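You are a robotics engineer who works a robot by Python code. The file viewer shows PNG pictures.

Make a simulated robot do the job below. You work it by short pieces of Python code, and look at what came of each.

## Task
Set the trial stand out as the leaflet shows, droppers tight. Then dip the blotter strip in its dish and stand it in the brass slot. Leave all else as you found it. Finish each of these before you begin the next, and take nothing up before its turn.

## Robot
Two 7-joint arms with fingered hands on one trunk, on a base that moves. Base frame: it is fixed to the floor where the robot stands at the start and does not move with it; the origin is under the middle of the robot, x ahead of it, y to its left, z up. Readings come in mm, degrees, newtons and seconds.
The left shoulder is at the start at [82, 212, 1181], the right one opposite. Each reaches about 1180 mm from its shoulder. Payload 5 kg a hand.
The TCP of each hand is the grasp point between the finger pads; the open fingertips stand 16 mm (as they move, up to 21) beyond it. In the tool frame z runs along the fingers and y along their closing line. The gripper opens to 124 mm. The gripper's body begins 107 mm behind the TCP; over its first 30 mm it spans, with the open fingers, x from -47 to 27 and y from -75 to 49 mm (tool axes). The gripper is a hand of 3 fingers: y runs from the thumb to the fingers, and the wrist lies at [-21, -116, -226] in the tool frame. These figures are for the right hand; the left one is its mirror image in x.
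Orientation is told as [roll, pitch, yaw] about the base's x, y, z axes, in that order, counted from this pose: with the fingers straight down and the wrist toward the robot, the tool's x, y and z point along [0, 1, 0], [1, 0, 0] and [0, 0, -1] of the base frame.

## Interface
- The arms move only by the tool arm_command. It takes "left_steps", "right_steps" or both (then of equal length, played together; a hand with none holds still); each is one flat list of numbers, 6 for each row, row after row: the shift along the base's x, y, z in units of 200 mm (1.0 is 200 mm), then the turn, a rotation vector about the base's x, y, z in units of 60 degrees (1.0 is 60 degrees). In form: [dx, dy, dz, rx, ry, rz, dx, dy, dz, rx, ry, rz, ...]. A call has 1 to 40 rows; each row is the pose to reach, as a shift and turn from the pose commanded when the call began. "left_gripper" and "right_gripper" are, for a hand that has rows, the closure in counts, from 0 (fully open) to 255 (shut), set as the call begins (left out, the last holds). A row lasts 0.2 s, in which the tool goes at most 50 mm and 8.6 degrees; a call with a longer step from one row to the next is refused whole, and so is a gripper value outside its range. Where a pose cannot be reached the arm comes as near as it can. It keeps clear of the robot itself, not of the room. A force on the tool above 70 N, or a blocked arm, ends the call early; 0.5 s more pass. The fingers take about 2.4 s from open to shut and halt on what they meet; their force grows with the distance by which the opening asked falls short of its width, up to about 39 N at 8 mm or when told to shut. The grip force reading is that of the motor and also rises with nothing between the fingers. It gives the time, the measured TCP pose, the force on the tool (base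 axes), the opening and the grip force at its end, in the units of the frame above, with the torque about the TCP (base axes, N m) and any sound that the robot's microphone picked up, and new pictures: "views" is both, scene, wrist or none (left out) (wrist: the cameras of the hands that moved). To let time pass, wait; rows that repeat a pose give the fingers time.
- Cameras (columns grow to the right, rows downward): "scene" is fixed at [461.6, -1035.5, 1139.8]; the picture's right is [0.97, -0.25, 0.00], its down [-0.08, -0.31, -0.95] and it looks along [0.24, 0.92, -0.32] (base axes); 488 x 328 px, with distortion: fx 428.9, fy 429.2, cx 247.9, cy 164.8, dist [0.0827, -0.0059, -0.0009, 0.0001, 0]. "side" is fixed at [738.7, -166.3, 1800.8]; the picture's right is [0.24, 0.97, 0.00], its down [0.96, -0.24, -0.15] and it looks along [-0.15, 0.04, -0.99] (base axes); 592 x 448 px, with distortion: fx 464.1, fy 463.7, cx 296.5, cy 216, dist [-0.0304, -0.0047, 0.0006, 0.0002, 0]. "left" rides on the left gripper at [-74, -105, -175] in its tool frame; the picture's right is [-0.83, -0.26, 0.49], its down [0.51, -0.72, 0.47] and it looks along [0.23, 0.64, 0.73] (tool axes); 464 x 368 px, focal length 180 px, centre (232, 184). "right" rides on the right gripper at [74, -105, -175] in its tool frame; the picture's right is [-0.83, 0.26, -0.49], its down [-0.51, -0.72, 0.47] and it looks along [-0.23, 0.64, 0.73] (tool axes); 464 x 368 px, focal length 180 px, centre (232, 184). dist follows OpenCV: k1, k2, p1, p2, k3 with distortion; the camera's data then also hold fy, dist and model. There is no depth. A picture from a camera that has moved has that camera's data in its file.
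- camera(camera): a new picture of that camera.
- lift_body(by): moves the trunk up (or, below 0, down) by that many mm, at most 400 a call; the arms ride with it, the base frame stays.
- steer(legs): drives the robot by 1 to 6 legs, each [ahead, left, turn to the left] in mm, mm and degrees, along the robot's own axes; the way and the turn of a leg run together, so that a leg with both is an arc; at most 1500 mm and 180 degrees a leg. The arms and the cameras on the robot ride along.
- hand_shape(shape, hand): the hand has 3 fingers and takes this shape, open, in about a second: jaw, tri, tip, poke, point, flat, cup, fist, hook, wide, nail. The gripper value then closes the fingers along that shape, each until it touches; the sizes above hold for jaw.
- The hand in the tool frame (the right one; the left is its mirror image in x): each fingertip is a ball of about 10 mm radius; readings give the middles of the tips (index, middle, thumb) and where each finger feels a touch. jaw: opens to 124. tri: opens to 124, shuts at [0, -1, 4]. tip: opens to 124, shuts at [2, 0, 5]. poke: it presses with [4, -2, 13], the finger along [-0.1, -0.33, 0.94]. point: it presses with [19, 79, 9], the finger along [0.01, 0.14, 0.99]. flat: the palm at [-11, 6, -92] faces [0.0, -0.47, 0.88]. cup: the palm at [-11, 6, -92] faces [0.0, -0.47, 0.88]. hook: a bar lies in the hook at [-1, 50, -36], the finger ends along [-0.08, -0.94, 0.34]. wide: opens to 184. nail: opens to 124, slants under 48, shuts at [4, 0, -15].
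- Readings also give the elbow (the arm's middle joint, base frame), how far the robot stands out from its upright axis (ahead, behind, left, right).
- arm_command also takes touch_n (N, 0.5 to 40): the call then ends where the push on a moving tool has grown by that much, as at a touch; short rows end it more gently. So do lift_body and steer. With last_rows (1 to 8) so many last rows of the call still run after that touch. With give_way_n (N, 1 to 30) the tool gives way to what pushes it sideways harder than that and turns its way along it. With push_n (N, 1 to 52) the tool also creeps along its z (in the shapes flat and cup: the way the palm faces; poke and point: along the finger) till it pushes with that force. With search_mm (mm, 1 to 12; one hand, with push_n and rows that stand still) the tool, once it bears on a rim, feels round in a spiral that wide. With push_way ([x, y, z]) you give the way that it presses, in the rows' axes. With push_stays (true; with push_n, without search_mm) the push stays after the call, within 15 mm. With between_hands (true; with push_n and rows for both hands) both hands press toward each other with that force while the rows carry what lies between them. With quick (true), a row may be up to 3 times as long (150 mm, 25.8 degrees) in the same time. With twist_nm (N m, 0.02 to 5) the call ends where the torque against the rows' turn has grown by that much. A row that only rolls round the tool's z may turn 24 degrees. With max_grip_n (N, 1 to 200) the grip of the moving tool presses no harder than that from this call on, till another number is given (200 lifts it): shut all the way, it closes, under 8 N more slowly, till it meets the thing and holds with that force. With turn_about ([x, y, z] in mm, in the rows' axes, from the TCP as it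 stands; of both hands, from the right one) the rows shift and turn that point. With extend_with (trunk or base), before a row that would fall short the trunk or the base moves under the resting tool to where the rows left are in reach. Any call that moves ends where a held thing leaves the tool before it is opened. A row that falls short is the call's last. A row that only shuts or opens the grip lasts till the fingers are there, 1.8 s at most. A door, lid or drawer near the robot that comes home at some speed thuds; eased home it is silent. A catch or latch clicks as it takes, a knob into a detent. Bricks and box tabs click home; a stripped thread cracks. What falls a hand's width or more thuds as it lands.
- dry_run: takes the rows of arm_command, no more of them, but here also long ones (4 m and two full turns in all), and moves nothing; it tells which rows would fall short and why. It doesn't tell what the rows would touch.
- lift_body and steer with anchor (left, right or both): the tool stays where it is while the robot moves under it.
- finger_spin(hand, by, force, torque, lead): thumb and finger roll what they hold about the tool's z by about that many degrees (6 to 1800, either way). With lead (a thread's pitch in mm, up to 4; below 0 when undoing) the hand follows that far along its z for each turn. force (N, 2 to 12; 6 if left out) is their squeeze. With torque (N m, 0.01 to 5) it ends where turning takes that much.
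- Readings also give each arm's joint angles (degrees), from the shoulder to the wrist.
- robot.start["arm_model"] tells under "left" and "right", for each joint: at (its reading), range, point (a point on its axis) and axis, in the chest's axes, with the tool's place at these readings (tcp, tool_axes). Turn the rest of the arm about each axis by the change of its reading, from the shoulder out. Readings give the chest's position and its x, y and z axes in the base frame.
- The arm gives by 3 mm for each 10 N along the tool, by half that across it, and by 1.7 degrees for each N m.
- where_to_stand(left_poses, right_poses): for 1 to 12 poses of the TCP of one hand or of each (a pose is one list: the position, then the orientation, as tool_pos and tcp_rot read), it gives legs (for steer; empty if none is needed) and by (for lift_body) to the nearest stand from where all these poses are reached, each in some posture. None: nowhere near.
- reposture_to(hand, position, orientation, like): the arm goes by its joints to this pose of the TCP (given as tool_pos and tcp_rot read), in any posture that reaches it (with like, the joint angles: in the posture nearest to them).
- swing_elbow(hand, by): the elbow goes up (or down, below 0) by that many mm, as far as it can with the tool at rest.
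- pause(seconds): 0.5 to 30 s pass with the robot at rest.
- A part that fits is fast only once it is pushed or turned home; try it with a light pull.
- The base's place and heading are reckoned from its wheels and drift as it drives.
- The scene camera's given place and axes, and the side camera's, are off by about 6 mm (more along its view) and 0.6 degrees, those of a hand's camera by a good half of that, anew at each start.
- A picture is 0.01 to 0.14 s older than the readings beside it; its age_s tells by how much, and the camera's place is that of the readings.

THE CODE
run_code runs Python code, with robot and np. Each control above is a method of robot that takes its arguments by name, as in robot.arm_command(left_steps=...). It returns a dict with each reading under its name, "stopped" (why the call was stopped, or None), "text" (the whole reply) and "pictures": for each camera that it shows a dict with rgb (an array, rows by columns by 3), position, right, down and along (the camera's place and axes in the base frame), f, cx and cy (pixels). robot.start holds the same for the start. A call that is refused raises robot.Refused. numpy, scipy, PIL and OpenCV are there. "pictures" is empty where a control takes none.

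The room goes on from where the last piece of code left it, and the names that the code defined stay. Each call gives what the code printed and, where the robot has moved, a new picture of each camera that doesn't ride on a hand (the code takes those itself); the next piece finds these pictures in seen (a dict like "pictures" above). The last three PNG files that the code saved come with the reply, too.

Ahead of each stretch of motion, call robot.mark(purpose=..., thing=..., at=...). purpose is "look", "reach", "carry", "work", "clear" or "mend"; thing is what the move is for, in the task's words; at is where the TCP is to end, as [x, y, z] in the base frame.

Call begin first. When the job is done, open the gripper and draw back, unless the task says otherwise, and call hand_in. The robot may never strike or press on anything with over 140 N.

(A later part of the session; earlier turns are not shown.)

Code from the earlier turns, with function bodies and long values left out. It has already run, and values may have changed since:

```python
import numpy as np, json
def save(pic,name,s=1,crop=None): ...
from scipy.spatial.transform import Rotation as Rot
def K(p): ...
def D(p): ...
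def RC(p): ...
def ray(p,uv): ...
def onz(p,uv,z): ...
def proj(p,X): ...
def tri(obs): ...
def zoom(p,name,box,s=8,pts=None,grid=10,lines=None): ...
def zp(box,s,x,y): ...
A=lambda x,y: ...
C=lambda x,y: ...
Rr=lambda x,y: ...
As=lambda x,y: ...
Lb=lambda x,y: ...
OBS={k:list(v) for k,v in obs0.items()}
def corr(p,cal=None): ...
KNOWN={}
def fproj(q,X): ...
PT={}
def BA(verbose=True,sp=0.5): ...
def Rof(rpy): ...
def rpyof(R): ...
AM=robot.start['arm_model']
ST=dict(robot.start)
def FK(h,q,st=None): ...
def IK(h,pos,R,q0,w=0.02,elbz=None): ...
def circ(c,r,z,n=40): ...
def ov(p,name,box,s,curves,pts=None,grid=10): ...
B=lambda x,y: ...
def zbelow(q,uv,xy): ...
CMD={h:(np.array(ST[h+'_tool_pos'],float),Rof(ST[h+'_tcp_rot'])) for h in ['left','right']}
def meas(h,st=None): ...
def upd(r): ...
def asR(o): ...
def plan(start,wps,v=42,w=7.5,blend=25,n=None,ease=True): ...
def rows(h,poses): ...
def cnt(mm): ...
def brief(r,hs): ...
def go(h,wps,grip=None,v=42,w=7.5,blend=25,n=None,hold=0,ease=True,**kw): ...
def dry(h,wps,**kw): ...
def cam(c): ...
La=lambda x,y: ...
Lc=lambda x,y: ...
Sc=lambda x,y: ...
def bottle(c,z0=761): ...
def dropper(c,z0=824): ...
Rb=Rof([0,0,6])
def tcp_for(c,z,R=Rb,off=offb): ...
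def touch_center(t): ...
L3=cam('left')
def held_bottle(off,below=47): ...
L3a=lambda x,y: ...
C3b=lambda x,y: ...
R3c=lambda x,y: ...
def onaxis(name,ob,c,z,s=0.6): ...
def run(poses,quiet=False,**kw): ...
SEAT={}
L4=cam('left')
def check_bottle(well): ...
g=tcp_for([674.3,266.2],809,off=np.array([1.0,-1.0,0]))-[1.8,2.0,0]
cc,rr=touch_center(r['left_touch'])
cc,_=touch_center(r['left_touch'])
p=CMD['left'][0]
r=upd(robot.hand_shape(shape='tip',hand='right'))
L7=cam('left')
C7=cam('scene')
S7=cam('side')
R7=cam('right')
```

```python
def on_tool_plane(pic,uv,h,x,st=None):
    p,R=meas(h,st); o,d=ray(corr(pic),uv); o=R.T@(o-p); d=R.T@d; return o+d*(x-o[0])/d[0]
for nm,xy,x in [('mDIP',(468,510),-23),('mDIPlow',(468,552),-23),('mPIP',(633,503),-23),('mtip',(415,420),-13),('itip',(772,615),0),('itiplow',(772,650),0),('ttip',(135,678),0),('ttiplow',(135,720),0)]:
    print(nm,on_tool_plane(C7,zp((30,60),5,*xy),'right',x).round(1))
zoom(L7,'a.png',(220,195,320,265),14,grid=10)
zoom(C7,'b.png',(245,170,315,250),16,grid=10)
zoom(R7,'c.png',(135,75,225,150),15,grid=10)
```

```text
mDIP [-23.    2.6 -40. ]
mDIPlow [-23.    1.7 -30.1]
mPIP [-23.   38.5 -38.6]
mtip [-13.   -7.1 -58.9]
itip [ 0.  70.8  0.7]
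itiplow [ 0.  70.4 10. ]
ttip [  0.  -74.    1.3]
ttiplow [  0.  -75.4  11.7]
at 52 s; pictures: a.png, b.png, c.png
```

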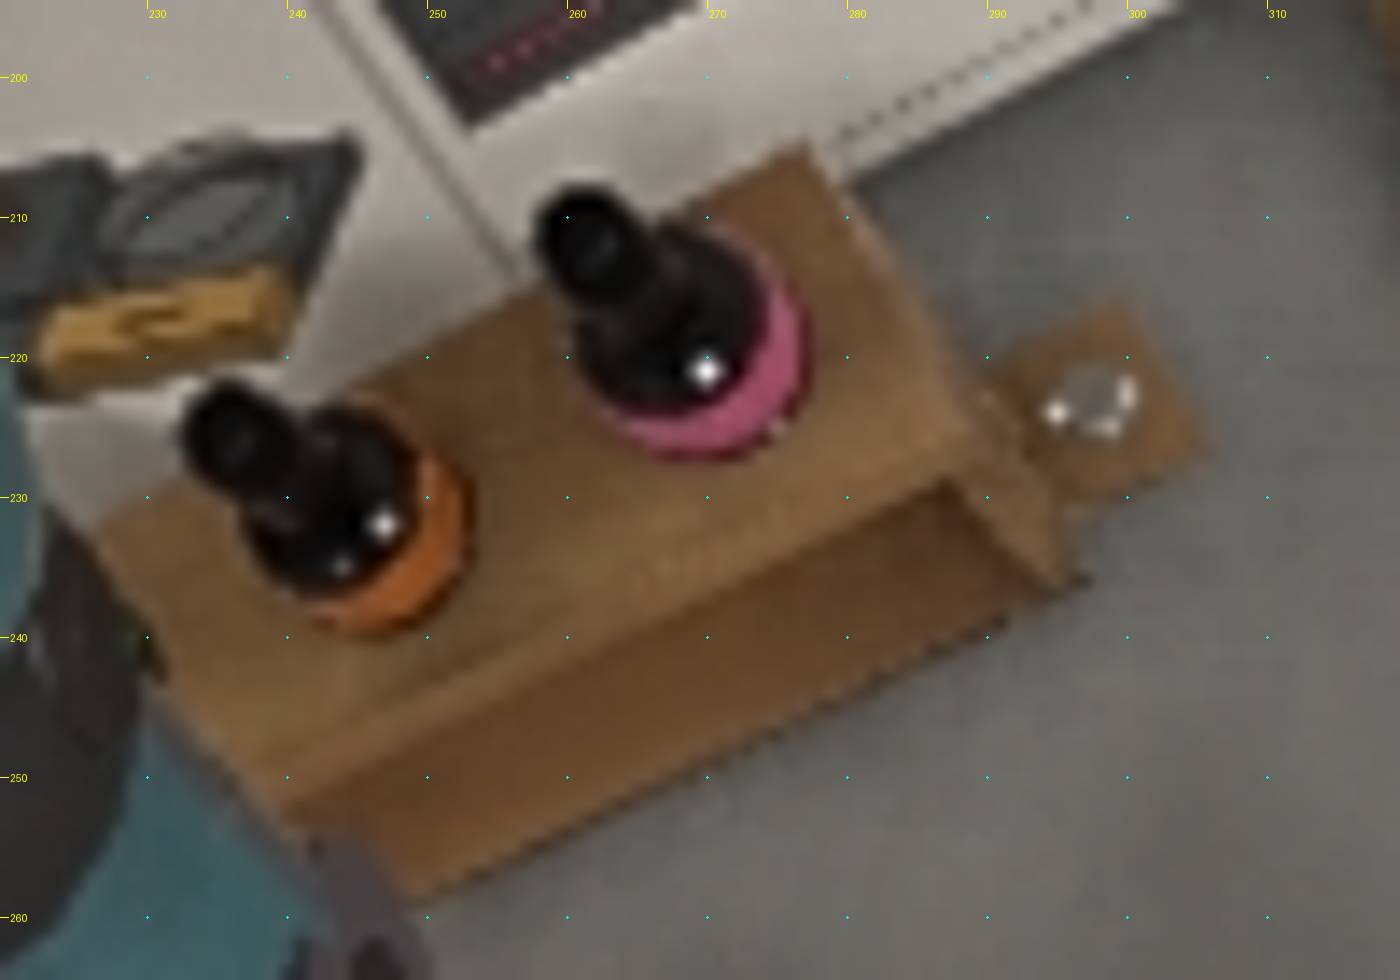

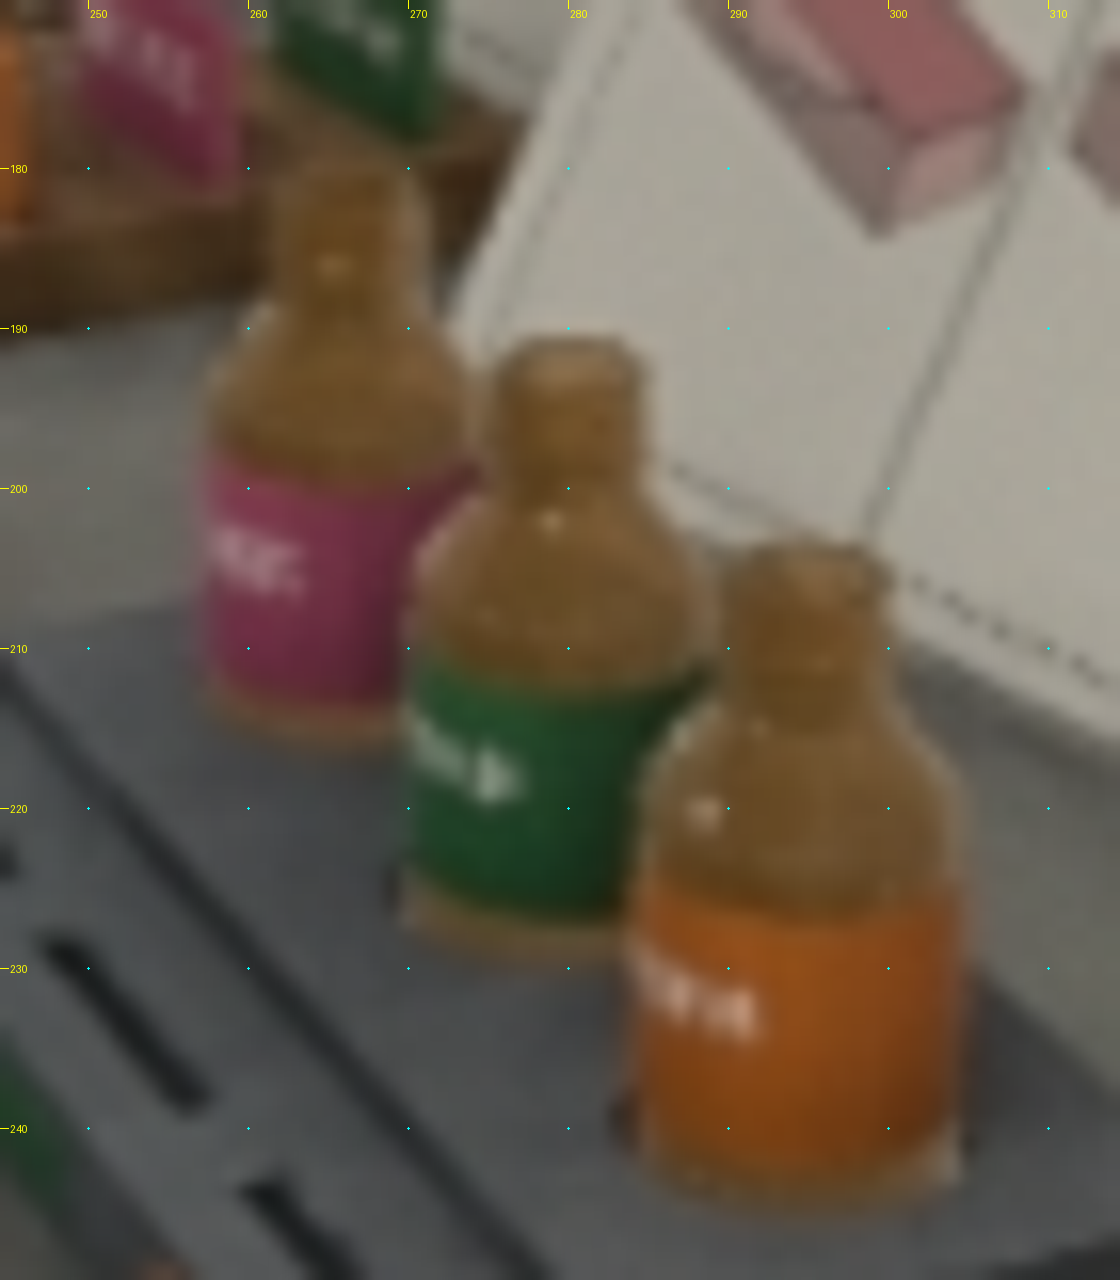

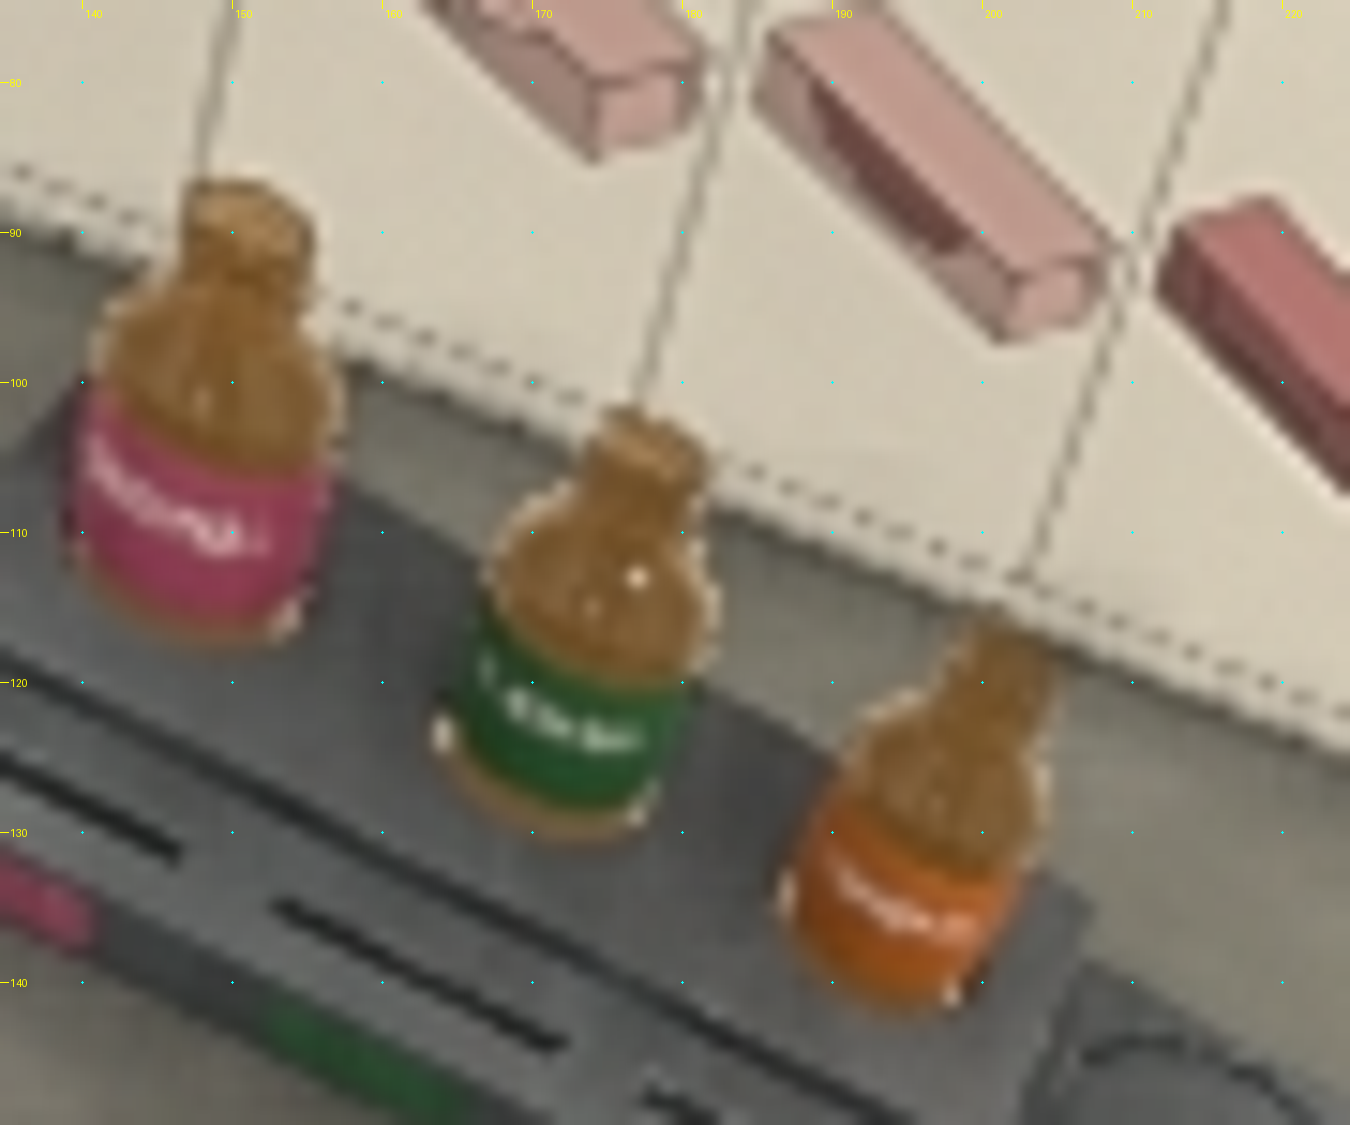

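```python
s7=lambda x,y:(S7,zp((110,230),8,x,y)); c7=lambda x,y:(C7,zp((245,170),16,x,y)); r7=lambda x,y:(R7,zp((135,75),15,x,y)); l7=lambda x,y:(L7,zp((220,195),14,x,y))
OBS['mO']=[s7(481,597),c7(812,575),r7(1008,655)]; OBS['mG']=[s7(703,521),c7(572,368),r7(647,447)]; OBS['mP']=[s7(922,436),c7(348,187),r7(250,222)]
OBS['dO'].append(l7(238,435)); OBS['dP'].append(l7(590,238)); OBS['screw'].append(l7(1093,398))
l3b=lambda x,y:(L3,zp((170,170),6,x,y))
OBS['sP'].append(l3b(135,793)); OBS['sG'].append(l3b(341,699)); OBS['bc2'].append(l3b(1020,298)); OBS['bc1'].append(l3b(1122,436))
for k in 'OGP': KNOWN['m'+k]=(np.array([SEAT[k][0],SEAT[k][1],850]),np.array([1,1,30]))
BA(False)
for k in ['mO','mG','mP','dO','dG','dP','wO','wG','wP','sO','sG','sP','sB']: print(k,PT[k].round(1),[(p['cam'][:2],)+tuple(float(a) for a in (fproj(corr(p),PT[k])-uv).round(1)) for p,uv in OBS[k]])
def dropper(c,z0=829.5): return [circ(c,12,z0),circ(c,12,z0+14),circ(c,5.5,z0+15),circ(c,6,z0+40),circ(c,3,z0-50),circ(c,1.5,z0-60)]
cv=dropper(PT['dG'])+dropper(PT['dO'])+dropper(PT['dP'])
ov(L7,'a.png',(220,195,320,265),14,cv,grid=0); ov(L4,'b.png',(240,90,400,210),8,cv,grid=0)
def Rside(beta,alpha):
    b,a=np.radians([beta,alpha]); z=np.array([np.cos(a)*np.cos(b),np.cos(a)*np.sin(b),-np.sin(a)]); y=np.array([np.sin(b),-np.cos(b),0]); return np.array([np.cross(y,z),y,z]).T
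for k,beta in [('O',15),('G',3),('P',-5),('P',6)]:
    Rh=Rside(beta,18); c=np.r_[PT['m'+k][:2],803]; h=c-Rh[:,2]*7
    q,e,el=IK('right',h,Rh,np.array(ST['right_joint angles'])); print(k,beta,rpyof(Rh).round(0),q.round(0),round(e,1),el.round(0))
    dry('right',[(h-Rh[:,2]*70,Rh),(h,Rh)])
```

```text
scene [ 4.36 -0.59  0.98  0.44  0.26  0.29]
side [-1.83 -0.99 -8.67  0.07  0.17  0.07]
left [ 1.56  1.76 -9.53  0.19 -0.39  0.16]
right [ 2.58  2.51  2.13 -0.09  0.09  0.36]
mO [ 707.2 -424.7  851.4] [('si', -0.5, 0.3), ('sc', -0.1, -0.1), ('ri', -0.1, 0.3)]
mG [ 701.6 -365.1  851.3] [('si', -0.2, -0.0), ('sc', -0.1, 0.1), ('ri', 0.0, -0.0)]
mP [ 693.8 -305.8  851.7] [('si', -0.2, -0.1), ('sc', -0.0, 0.2), ('ri', 0.1, -0.2)]
dO [719.7  75.7 871.2] [('le', -0.2, -0.3), ('sc', 0.6, 0.2), ('le', 0.2, 0.2), ('si', -0.4, -0.0), ('le', -0.8, 0.3)]
dG [709.7 119.8 871.8] [('si', -0.2, 0.6), ('le', -0.7, 0.1), ('sc', 0.2, 0.2), ('le', 0.2, 0.2)]
dP [729.4  31.6 871. ] [('le', -0.0, -0.1), ('si', -0.6, 0.1), ('sc', 0.4, 0.1), ('le', -0.5, 0.3)]
wO [ 706.7 -425.4  787.3] [('si', -0.1, -0.0), ('sc', 0.1, -0.0), ('ri', -0.1, 0.0)]
wG [ 700.2 -366.1  787.6] [('si', 0.0, -0.1), ('sc', 0.1, 0.0), ('ri', 0.0, -0.0)]
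wP [ 694.6 -306.4  787.2] [('si', -0.0, 0.2), ('sc', 0.2, 0.1), ('ri', 0.2, -0.1), ('le', -0.1, 0.4)]
sO [ 655.2 -431.7  780.9] [('si', -0.2, 0.3), ('sc', -0.0, 0.1), ('ri', 0.1, 0.0), ('le', -0.2, 0.2)]
sG [ 649.1 -372.   781.1] [('si', -0.2, 0.2), ('sc', 0.4, 0.1), ('ri', -0.1, -0.1), ('le', -0.1, 0.4)]
sP [ 642.7 -311.4  780.7] [('si', 0.0, 0.2), ('sc', 0.4, 0.2), ('ri', 0.2, -0.1), ('le', -0.2, 0.5)]
sB [ 662.6 -502.7  781.8] [('si', 0.3, 0.1), ('sc', 0.2, -0.3), ('ri', -0.2, 0.1), ('le', 0.3, 0.1)]
O 15 [ 72.   0. -75.] [ 26.  59. -24. 120. -28. -60. 168.] 0.0 [  94. -616.  926.]
right hand would fall short: row 13, 14, 15, 16, 17, 18 (row 13: joint 7 at its end (1 is at the shoulder); short by 13.0 mm and 5.0 degrees; another posture of the arm reaches the last pose; with extend_with the robot looks for a place from which the rows are in reach)
right fingertips at the last pose, as now bent (base frame): [[722.0, -494.0, 805.0], [645.0, -437.0, 811.0], [684.0, -356.0, 805.0]]
G 3 [ 72.   0. -87.] [ 37.  50. -36. 122. -32. -83. 165.] 0.0 [ 147. -566.  868.]
every row is in reach
right fingertips at the last pose, as now bent (base frame): [[702.0, -436.0, 805.0], [638.0, -364.0, 811.0], [693.0, -293.0, 805.0]]
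P -5 [ 72.   0. -95.] [ 42.  40. -42. 121. -39. -96. 161.] 0.0 [ 183. -500.  815.]
right hand would fall short: row 7, 8, 9, 10, 11, 12, 13, 14, 15, 16 (row 7: joint 4 at its end (1 is at the shoulder); short by 15.0 mm and 5.0 degrees; another posture of the arm reaches the last pose; with extend_with the robot looks for a place from which the rows are in reach)
right fingertips at the last pose, as now bent (base frame): [[684.0, -376.0, 805.0], [631.0, -296.0, 811.0], [696.0, -234.0, 805.0]]
P 6 [ 72.  -0. -84.] [ 38.  45. -38. 124. -36. -84. 161.] 0.0 [ 151. -537.  839.]
every row is in reach
right fingertips at the last pose, as now bent (base frame): [[698.0, -377.0, 805.0], [630.0, -308.0, 811.0], [682.0, -235.0, 805.0]]
at 57 s; pictures: scene, side, a.png, b.png
```

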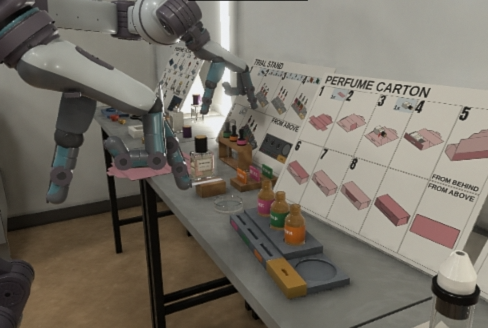

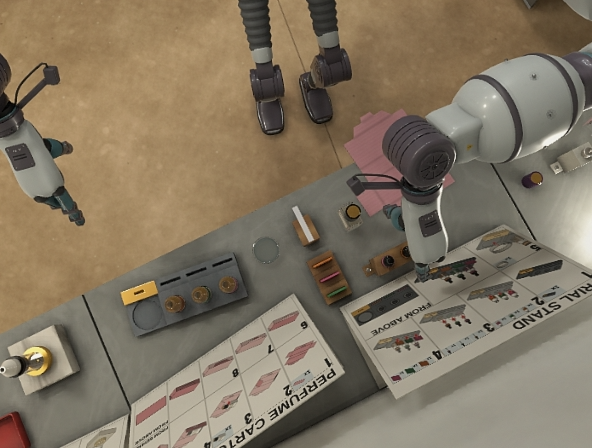

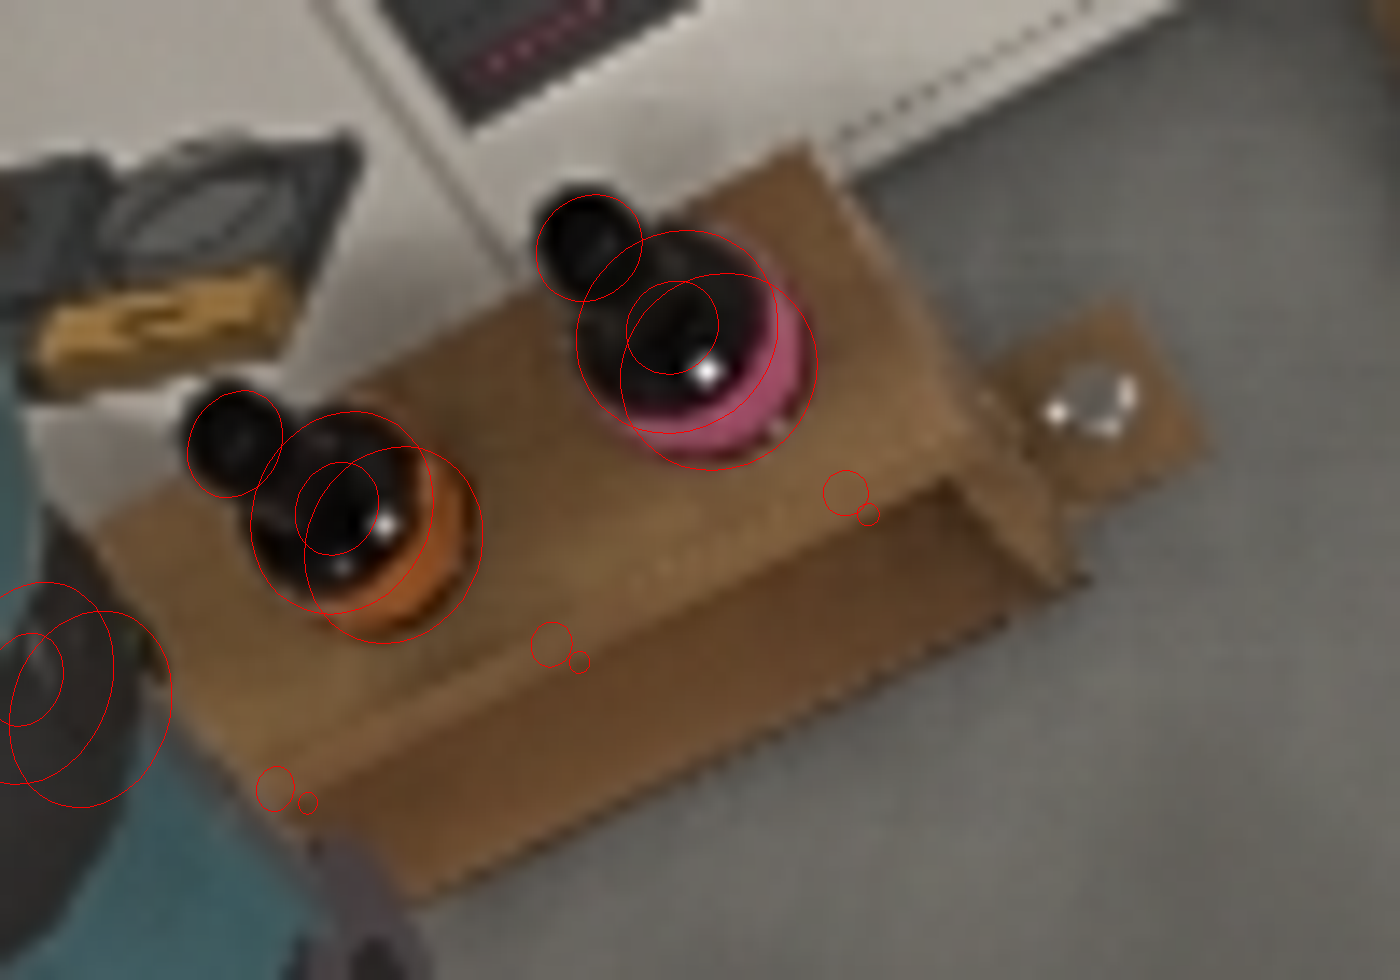

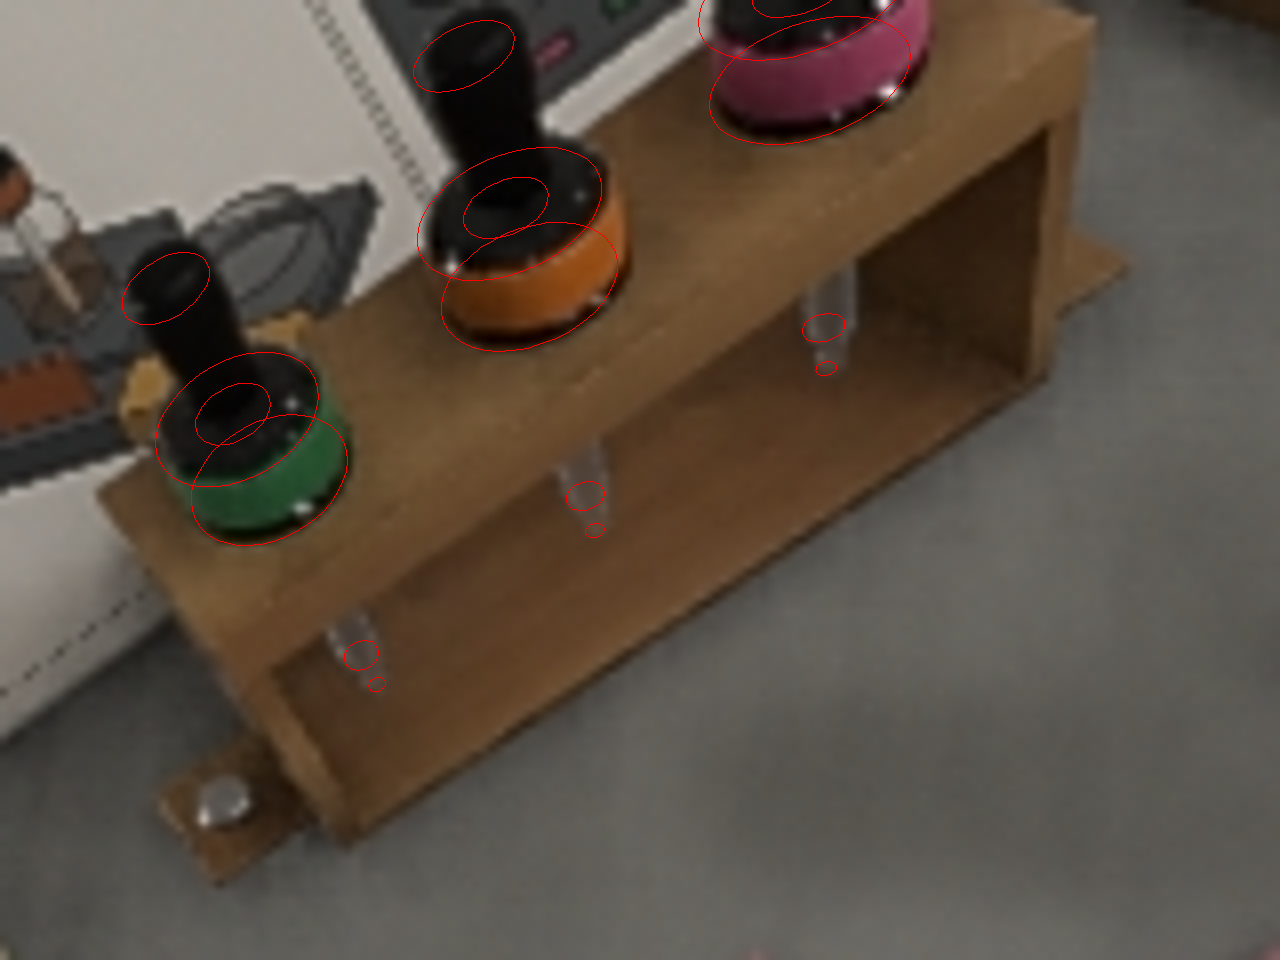

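```python
def holdpose(k,beta,alpha=18,z=806,back=6):
    Rh=Rside(beta,alpha); c=np.r_[PT['m'+k][:2],z]; return c-Rh[:,2]*back,Rh
h,Rh=holdpose('O',7)
wr=[([560,-480,890],Rot.from_rotvec(.55*Rot.from_matrix(Rh@CMD['right'][1].T).as_rotvec()).as_matrix()@CMD['right'][1]),(h-Rh[:,2]*70,Rh),(h-Rh[:,2]*40,Rh)]
d=dry('right',wr+[(h,Rh)])
Rd=Rof([0,0,12]); gd=np.array([719.8,76.0,846.0])+[-0.6,0.2,1.0]
if 'every row is in reach' in d['text']:
    robot.mark(purpose='reach',thing='orange dropper',at=gd.tolist())
    pr=plan(CMD['right'],wr); pl=plan(CMD['left'],[(gd+[0,0,70],Rd),(gd+[0,0,12],Rd)],n=len(pr),blend=12)
    r=run({'left':pl,'right':pr},left_gripper=cnt(44),right_gripper=cnt(46))
    L8=cam('left'); R8=cam('right'); C8=cam('scene'); S8=cam('side')
    ov(L8,'a.png',(190,170,300,270),11,dropper(PT['dO'])+dropper(PT['dP']),grid=0)
    ov(R8,'b.png',(100,110,300,290),6,sum([bottle(PT['m'+k],772) for k in 'OGP'],[]),grid=0)
    zoom(C8,'c.png',(120,70,340,290),6,grid=0)
```

```text
right hand would fall short: row 13, 14, 15, 16, 17, 18 (row 13: joint 3, 7 at its end (1 is at the shoulder); short by 14.0 mm and 6.0 degrees; another posture of the arm reaches the last pose; with extend_with the robot looks for a place from which the rows are in reach)
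right fingertips at the last pose, as now bent (base frame): [[713.0, -495.0, 808.0], [645.0, -428.0, 814.0], [695.0, -354.0, 808.0]]
at 59 s; pictures: scene, side
```

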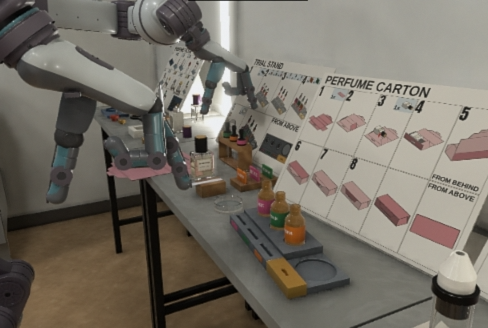

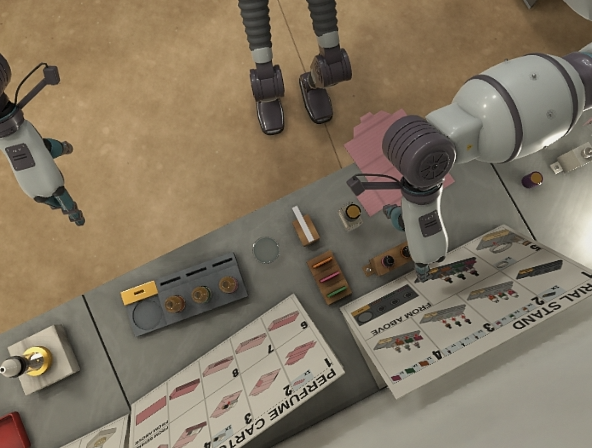

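```python
def margin(h,q):
    lo,hi=np.array(AM[h]['range']).T; return np.minimum(q-lo,hi-q).min()
def sweep(h,pos,R,seeds,ezs=(750,850,950,1050,1150,1300)):
    for s in seeds:
        for ez in ezs:
            q,e,el=IK(h,pos,R,np.array(s,float),w=0.005,elbz=ez)
            if e<1: print('  ',ez,q.round(0),'m',round(margin(h,q)),el.round(0))
for k,beta in [('O',7),('G',1),('P',-3)]:
    h,Rh=holdpose(k,beta); print(k); sweep('right',h,Rh,[[30,55,-30,120,-30,-70,165],[30,55,-30,120,150,70,-15]])
```

```text
O
   750 [ 21.  25.   1. 120. -30. -54. 133.] m 24 [  44. -411.  750.]
   850 [ 25.  47. -17. 120. -30. -66. 157.] m 15 [  82. -555.  850.]
   950 [ 36.  60. -35. 120. -27. -74. 172.] m 0 [ 133. -617.  933.]
   1050 [ 36.  61. -35. 120. -27. -74. 172.] m 0 [ 134. -618.  935.]
   750 [ 21.  25.   1. 120. 150.  54. -47.] m 14 [  44. -411.  750.]
   850 [ 25.  47. -17. 120. 150.  66. -23.] m 14 [  82. -555.  850.]
   950 [ 39.  62. -40. 120. 153.  75.  -5.] m 11 [ 144. -626.  950.]
   1050 [ 75.  70. -84. 120. 159.  82.  11.] m 5 [ 221. -651. 1049.]
   1150 [ 109.   67. -124.  120.  164.   86.   24.] m 0 [ 286. -642. 1123.]
G
   750 [ 25.  26. -12. 122. -41. -69. 143.] m 22 [  74. -414.  750.]
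   850 [ 36.  47. -34. 122. -34. -84. 163.] m 9 [ 143. -550.  850.]
   950 [ 47.  55. -48. 122. -29. -89. 172.] m 0 [ 187. -588.  906.]
   1050 [ 47.  55. -49. 122. -29. -90. 172.] m 0 [ 188. -589.  908.]
   750 [ 25.  26. -12. 122. 139.  69. -38.] m 22 [  74. -414.  750.]
   850 [ 36.  47. -34. 122. 146.  84. -17.] m 18 [ 144. -550.  850.]
   950 [ 58.  59. -63. 122. 155.  93.  -1.] m 9 [ 221. -606.  950.]
   1050 [ 87.  62. -98. 122. 164.  99.  14.] m 0 [ 295. -616. 1039.]
P
   750 [ 31.  26. -24. 122. -47. -82. 148.] m 22 [ 112. -412.  750.]
   850 [ 47.  45. -49. 122. -35. -98. 166.] m 6 [ 206. -532.  850.]
   950 [  55.   49.  -58.  122.  -31. -102.  172.] m 0 [ 236. -552.  884.]
   750 [ 31.  26. -24. 122. 133.  82. -32.] m 22 [ 112. -412.  750.]
   850 [ 47.  45. -49. 122. 145.  98. -14.] m 17 [ 206. -532.  850.]
   950 [ 72.  53. -79. 122. 158. 107.   3.] m 6 [ 294. -573.  950.]
   1050 [ 83.  54. -93. 122. 164. 110.  11.] m 0 [ 330. -575.  993.]
at 59 s; pictures: none, as the robot has not moved
```

```python
h,Rh=holdpose('O',7)
pre=h-Rh[:,2]*110+[0,0,15]
qt,e,el=IK('right',pre,Rh,np.array([23,35,-7,120,-30,-60,143.]),w=0.005,elbz=790); print(pre,qt.round(0),e,el.round(0))
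q0=np.array(ST['right_joint angles'])
for s in np.linspace(0,1,11):
    p,R,pts=FK('right',q0+(qt-q0)*s); print(round(s,1),p.round(0),'idx',(p+R@[0,80,10]).round(0),'th',(p+R@[0,-83,10]).round(0),'wr',pts[5].round(0),'el',pts[3].round(0))
```

```text
[ 597.68876464 -438.13633024  856.84597135] [  7.  29.   8. 135. -26. -57. 134.] 0.00038593769633902305 [ -52. -448.  790.]
0.0 [ 446. -531.  951.] idx [ 526. -531.  941.] th [ 363. -531.  941.] wr [ 331. -552. 1176.] el [  48. -556. 1518.]
0.1 [ 482. -473.  904.] idx [ 562. -468.  896.] th [ 399. -476.  891.] wr [ 362. -521. 1123.] el [  78. -611. 1451.]
0.2 [ 514. -413.  871.] idx [ 594. -406.  869.] th [ 432. -415.  854.] wr [ 384. -486. 1077.] el [ 100. -653. 1374.]
0.3 [ 544. -356.  854.] idx [ 625. -350.  858.] th [ 464. -354.  831.] wr [ 398. -449. 1040.] el [ 113. -679. 1289.]
0.4 [ 573. -309.  851.] idx [ 653. -309.  862.] th [ 495. -299.  823.] wr [ 407. -416. 1011.] el [ 116. -690. 1201.]
0.5 [ 600. -278.  859.] idx [ 679. -289.  875.] th [ 526. -256.  827.] wr [ 411. -387.  990.] el [ 108. -686. 1112.]
0.6 [ 624. -268.  873.] idx [ 698. -293.  892.] th [ 557. -231.  839.] wr [ 411. -366.  973.] el [  89. -665. 1028.]
0.7 [ 641. -283.  885.] idx [ 708. -323.  904.] th [ 584. -229.  855.] wr [ 407. -352.  958.] el [  62. -630.  950.]
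0.8 [ 646. -319.  890.] idx [ 702. -376.  904.] th [ 604. -251.  866.] wr [ 399. -346.  943.] el [  28. -581.  883.]
0.9 [ 634. -374.  881.] idx [ 673. -444.  887.] th [ 610. -295.  867.] wr [ 385. -346.  926.] el [ -11. -520.  829.]
1.0 [ 598. -438.  857.] idx [ 617. -516.  854.] th [ 597. -355.  854.] wr [ 364. -350.  906.] el [ -52. -448.  790.]
at 59 s; pictures: none, as the robot has not moved
```

```python
Rc=CMD['right'][1]
for pos,f,ez in [([560,-480,900],.6,950),([560,-480,900],.7,900),([550,-490,900],.8,860),([560,-470,890],1,830)]:
    Rm=Rot.from_rotvec(f*Rot.from_matrix(Rh@Rc.T).as_rotvec()).as_matrix()@Rc
    qt,e,el=IK('right',np.array(pos),Rm,np.array([23,55,-20,130,-10,-50,135.]),w=0.005,elbz=ez); print(pos,f,qt.round(0),round(e,1),el.round(0),rpyof(Rm).round(1))
    for s in np.linspace(0.2,.9,5):
        p,R,pts=FK('right',q0+(qt-q0)*s); print('   ',round(s,1),p.round(0),'idx',(p+R@[0,80,10]).round(0),'th',(p+R@[0,-83,10]).round(0))
```

```text
[560, -480, 900] 0.6 [-11.  50.  34. 138.  19. -48.  94.] 0.0 [ -88. -594.  950.] [ 44.  -13.4 -50.5]
    0.2 [ 514. -405.  890.] idx [ 593. -393.  885.] th [ 432. -414.  875.]
    0.4 [ 554. -316.  877.] idx [ 634. -304.  880.] th [ 474. -323.  854.]
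    0.6 [ 586. -279.  890.] idx [ 666. -277.  902.] th [ 509. -271.  860.]
    0.7 [ 606. -309.  908.] idx [ 683. -327.  924.] th [ 535. -280.  876.]
    0.9 [ 593. -405.  909.] idx [ 660. -448.  923.] th [ 536. -351.  880.]
[560, -480, 900] 0.7 [ -6.  43.  30. 139.  11. -49. 100.] 0.0 [ -96. -554.  900.] [ 51.8 -11.6 -59.3]
    0.2 [ 514. -400.  887.] idx [ 594. -388.  883.] th [ 432. -408.  872.]
    0.4 [ 556. -308.  877.] idx [ 636. -297.  882.] th [ 476. -311.  852.]
    0.6 [ 591. -269.  895.] idx [ 670. -271.  910.] th [ 514. -257.  864.]
    0.7 [ 612. -303.  916.] idx [ 687. -327.  934.] th [ 545. -266.  883.]
    0.9 [ 597. -403.  915.] idx [ 658. -454.  929.] th [ 548. -342.  887.]
[550, -490, 900] 0.8 [ -5.  36.  29. 139.   5. -49. 106.] 0.0 [-111. -507.  860.] [ 59.1  -8.7 -67.7]
    0.2 [ 515. -391.  885.] idx [ 595. -379.  882.] th [ 433. -399.  868.]
    0.4 [ 558. -293.  878.] idx [ 638. -284.  886.] th [ 479. -295.  852.]
    0.6 [ 595. -256.  903.] idx [ 673. -262.  920.] th [ 520. -240.  870.]
    0.7 [ 616. -298.  927.] idx [ 689. -328.  947.] th [ 553. -255.  895.]
    0.9 [ 595. -409.  921.] idx [ 650. -467.  934.] th [ 554. -340.  897.]
[560, -470, 890] 1 [ -0.  33.  16. 140. -20. -57. 136.] 0.0 [ -91. -484.  830.] [ 72.   0. -83.]
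    0.2 [ 509. -402.  874.] idx [ 589. -395.  870.] th [ 427. -405.  858.]
    0.4 [ 554. -305.  858.] idx [ 635. -304.  864.] th [ 475. -299.  833.]
    0.6 [ 595. -261.  879.] idx [ 673. -278.  893.] th [ 523. -232.  848.]
    0.7 [ 621. -292.  906.] idx [ 687. -336.  920.] th [ 566. -235.  880.]
    0.9 [ 603. -394.  907.] idx [ 644. -463.  912.] th [ 579. -315.  895.]
at 59 s; pictures: none, as the robot has not moved
```

```python
for beta,back,dy in [(6,70,0),(4,70,0),(4,60,25),(2,70,0),(5,45,0)]:
    h,Rh=holdpose('O',beta); print(beta,back,dy,end=' ')
    r_=robot.dry_run(right_steps=rows('right',plan(CMD['right'],[(h-Rh[:,2]*back+[0,dy,0],Rh),(h,Rh)]))); print(r_['text'].split('\n')[0][:170])
print(r_.keys())
```

```text
6 70 0 right hand would fall short: row 13, 14, 15, 16, 17, 18 (row 13: joint 3, 7 at its end (1 is at the shoulder); short by 16.0 mm and 7.0 degrees; another posture of the ar
4 70 0 right hand would fall short: row 12, 13, 14, 15, 16, 17, 18 (row 12: joint 7 at its end (1 is at the shoulder); short by 3.0 mm and 1.0 degrees; another posture of the ar
4 60 25 every row is in reach
2 70 0 right hand would fall short: row 13, 14, 15, 16, 17, 18, 19 (row 13: joint 7 at its end (1 is at the shoulder); short by 8.0 mm and 4.0 degrees; another posture of the ar
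5 45 0 every row is in reach
dict_keys(['stopped', 'text', 'every row is in reach', 'right fingertips at the last pose, as now bent (base frame)', 'pictures'])
at 64 s; pictures: scene, side
```

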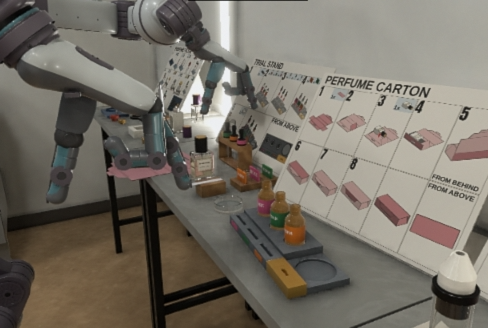

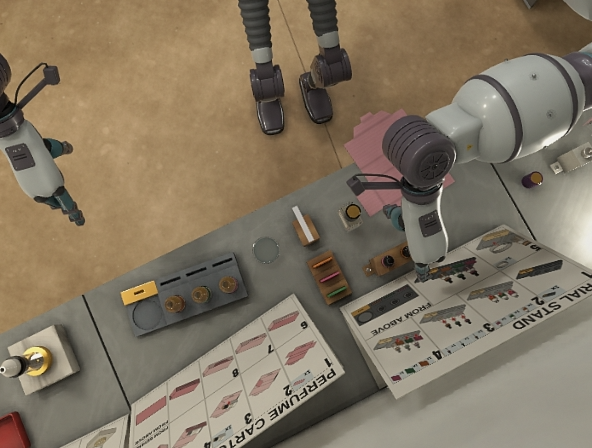

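```python
h,Rh=holdpose('O',7)
robot.mark(purpose='reach',thing='orange bottle',at=h.tolist())
r=upd(robot.swing_elbow(hand='right',by=-600)); brief(r,['right','left'])
wr=[(h-Rh[:,2]*75,Rh),(h-Rh[:,2]*42,Rh)]
d=dry('right',wr+[(h,Rh)])
```

```text
Traceback (most recent call last):
  File "code30", line 4, in <module>
    r=upd(robot.swing_elbow(hand='right',by=-600)); brief(r,['right','left'])
          ~~~~~~~~~~~~~~~~~^^^^^^^^^^^^^^^^^^^^^^
Refused: -600 is not a number from -400 to 400
at 64 s; pictures: none, as the robot has not moved
```

```python
r=upd(robot.swing_elbow(hand='right',by=-400)); brief(r,['right','left'])
wr=[(h-Rh[:,2]*75,Rh),(h-Rh[:,2]*42,Rh)]
d=dry('right',wr+[(h,Rh)])
```

```text
t 70.8 stopped: None
  right [445.4, -531.0, 950.7] [0.1, 0.0, -0.1] F [1.4, -0.1, -0.2] T [0.03, -0.03, 0.03] gap 116.1 gf 0.0 
    tips [[-0.2, 71.6, 3.0], [-13.3, -5.2, -56.0], [-0.2, -71.9, 2.1]] q [134.8, 117.4, -100.2, 134.8, 74.7, -60.7, 20.5] el [-98.8, -652.9, 1132.8]
  left [705.3, 55.1, 923.5] [0.0, -0.1, 12.0] F [0.6, -0.8, -0.3] T [-0.01, 0.01, 0.02] gap 116.3 gf 0.0 
    tips [[-0.3, 69.6, 4.5], [13.1, -4.4, -55.0], [-0.4, -71.8, 1.6]] q [113.6, 38.5, -85.9, 118.8, 47.5, -92.9, 90.2] el [476.8, 483.6, 1134.7]
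right hand would fall short: row 13, 14, 15, 16, 17, 18 (row 13: joint 3, 7 at its end (1 is at the shoulder); short by 16.0 mm and 7.0 degrees; another posture of the arm reaches the last pose; with extend_with the robot looks for a place from which the rows are in reach)
right fingertips at the last pose, as now bent (base frame): [[713.0, -495.0, 808.0], [645.0, -428.0, 814.0], [695.0, -354.0, 808.0]]
at 72 s; pictures: scene, side
```

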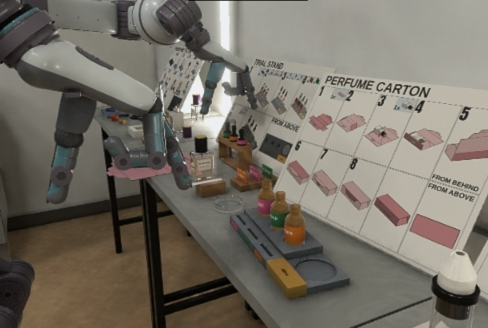

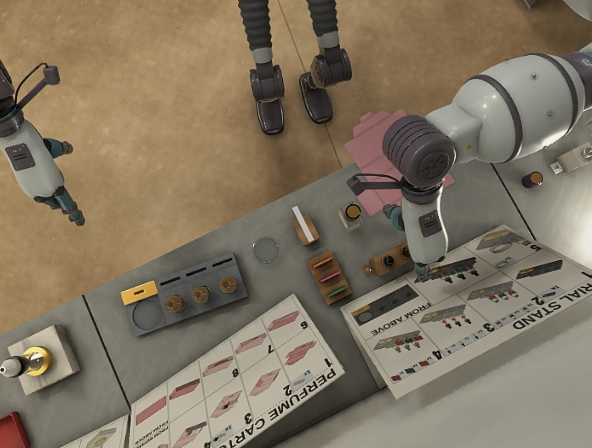

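```python
q0=np.array(ST['right_joint angles'])
pre=h-Rh[:,2]*100+[0,0,15]
for seed,ez in [([23,35,-7,120,-30,-60,143.],810),([39,62,-40,120,150,75,-5.],900)]:
    qt,e,el=IK('right',pre,Rh,np.array(seed),w=0.005,elbz=ez); print(pre,qt.round(0),round(e,1),el.round(0))
    for s in np.linspace(0.1,.9,9):
        p,R,pts=FK('right',q0+(qt-q0)*s); print('   ',round(s,1),p.round(0),'idx',(p+R@[0,80,10]).round(0),'th',(p+R@[0,-83,10]).round(0),'el',pts[3].round(0))
Rc=CMD['right'][1]
mid=lambda f:Rot.from_rotvec(f*Rot.from_matrix(Rh@Rc.T).as_rotvec()).as_matrix()@Rc
for m in [([620,-500,900],mid(.2)),([620,-440,880],mid(.4)),([580,-400,880],mid(.5)),([640,-450,900],Rof([0,0,-70])),([600,-450,880],Rof([0,-40,0]))]:
    r_=robot.dry_run(right_steps=rows('right',plan(CMD['right'],[m,(h-Rh[:,2]*50,Rh),(h,Rh)]))); print(m[0],r_['text'].split('\n')[0][:170])
```

```text
[ 607.12843949 -436.9772839   853.7558014 ] [  8.  35.   4. 134. -27. -60. 141.] 0.0 [ -37. -488.  810.]
    0.1 [ 494. -530.  969.] idx [ 574. -535.  962.] th [ 412. -527.  957.] el [ -43. -675. 1182.]
    0.2 [ 553. -497.  976.] idx [ 634. -503.  976.] th [ 472. -495.  957.] el [  27. -688. 1202.]
    0.3 [ 609. -440.  972.] idx [ 689. -445.  980.] th [ 530. -437.  945.] el [  96. -691. 1192.]
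    0.4 [ 652. -370.  962.] idx [ 731. -377.  978.] th [ 577. -364.  927.] el [ 153. -685. 1153.]
    0.5 [ 680. -305.  953.] idx [ 757. -318.  975.] th [ 610. -289.  911.] el [ 190. -670. 1093.]
    0.6 [ 696. -261.  946.] idx [ 769. -285.  971.] th [ 631. -230.  904.] el [ 199. -647. 1021.]
    0.7 [ 702. -250.  939.] idx [ 769. -289.  961.] th [ 646. -200.  902.] el [ 179. -616.  946.]
    0.8 [ 696. -279.  923.] idx [ 753. -334.  938.] th [ 653. -212.  897.] el [ 129. -579.  880.]
    0.9 [ 669. -345.  893.] idx [ 709. -414.  899.] th [ 645. -266.  880.] el [  55. -536.  832.]
[ 607.12843949 -436.9772839   853.7558014 ] [  9.  53.  -5. 134. 151.  69. -21.] 0.0 [   2. -590.  900.]
    0.1 [ 492. -464.  976.] idx [ 571. -447.  975.] th [ 412. -479.  957.] el [ -57. -671. 1181.]
    0.2 [ 531. -380.  994.] idx [ 606. -351. 1004.] th [ 457. -406.  965.] el [  -2. -684. 1207.]
    0.3 [ 560. -293. 1013.] idx [ 629. -258. 1035.] th [ 493. -321.  971.] el [  55. -690. 1208.]
    0.4 [ 581. -220. 1035.] idx [ 646. -187. 1071.] th [ 519. -240.  983.] el [ 106. -691. 1186.]
    0.5 [ 602. -173. 1060.] idx [ 666. -153. 1106.] th [ 543. -177. 1001.] el [ 143. -686. 1145.]
    0.6 [ 628. -162. 1076.] idx [ 692. -163. 1125.] th [ 570. -143. 1019.] el [ 160. -676. 1092.]
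    0.7 [ 656. -191. 1070.] idx [ 719. -216. 1113.] th [ 602. -148. 1023.] el [ 153. -661. 1032.]
    0.8 [ 675. -254. 1030.] idx [ 732. -303. 1059.] th [ 631. -190.  998.] el [ 123. -641.  975.]
    0.9 [ 664. -341.  954.] idx [ 707. -409.  966.] th [ 639. -263.  939.] el [  71. -618.  929.]
[620, -500, 900] every row is in reach
[620, -440, 880] every row is in reach
[580, -400, 880] every row is in reach
[640, -450, 900] every row is in reach
[600, -450, 880] every row is in reach
at 76 s; pictures: scene, side
```

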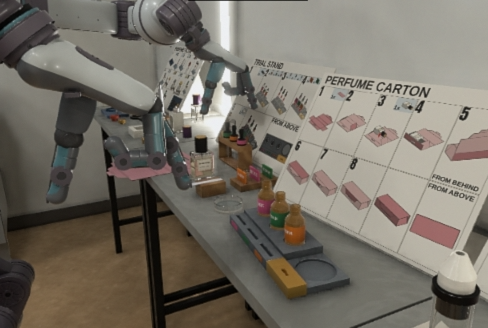

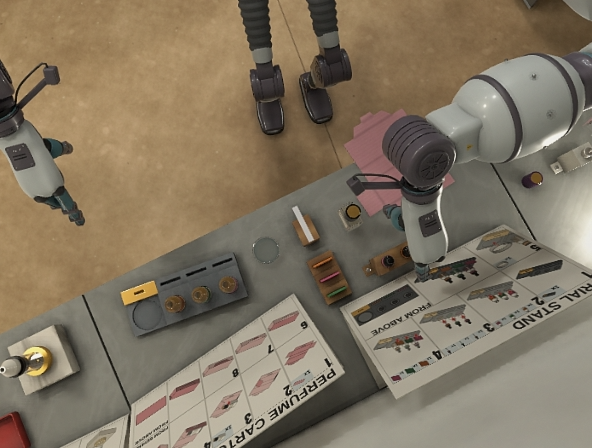

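```python
wr=[([610,-460,880],mid(.4)),(h-Rh[:,2]*48,Rh)]
d=dry('right',wr+[(h,Rh)])
if 'every row is in reach' in d['text']:
    robot.mark(purpose='reach',thing='orange dropper and orange bottle',at=gd.tolist())
    pr=plan(CMD['right'],wr); pl=plan(CMD['left'],[(gd+[0,0,70],Rd),(gd+[0,0,14],Rd)],n=len(pr),blend=12)
    r=run({'left':pl,'right':pr},left_gripper=cnt(44),right_gripper=cnt(46))
    L8=cam('left'); R8=cam('right'); C8=cam('scene'); S8=cam('side')
    ov(L8,'a.png',(190,170,300,270),11,dropper(PT['dO'])+dropper(PT['dP']),grid=0)
    ov(R8,'b.png',(100,110,300,290),6,sum([bottle(PT['m'+k],772) for k in 'OGP'],[]),grid=0)
    zoom(C8,'c.png',(120,70,340,290),6,grid=0)
```

```text
every row is in reach
right fingertips at the last pose, as now bent (base frame): [[713.0, -495.0, 808.0], [645.0, -428.0, 814.0], [695.0, -354.0, 808.0]]
t 89.4 stopped: None
  left [719.9, 76.3, 860.6] [0.0, -0.1, 11.9] F [0.4, -0.2, 0.3] T [-0.02, -0.02, 0.0] gap 43.2 gf 0.1 
    tips [[-1.1, 31.6, 5.1], [12.6, -4.2, -56.8], [0.2, -32.9, 3.7]] q [109.3, 40.4, -88.4, 116.5, 42.1, -87.6, 89.4] el [460.7, 496.1, 1103.7]
  right [655.9, -430.6, 823.1] [71.8, 0.0, -82.9] F [-0.4, 0.6, -0.8] T [0.01, 0.03, -0.02] gap 47.6 gf 0.1 
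    tips [[1.1, 33.0, 5.4], [-13.2, -3.5, -56.5], [-0.5, -33.7, 3.7]] q [26.4, 63.3, -27.7, 126.6, -27.8, -74.9, 172.4] el [95.1, -633.6, 953.1]
  | left joints allow a turn about the tool's z of: [250.0, -90.0]
  | right joints allow a turn about the tool's z of: [120.0, -180.0]
at 89 s; pictures: scene, side, a.png, b.png, c.png
```

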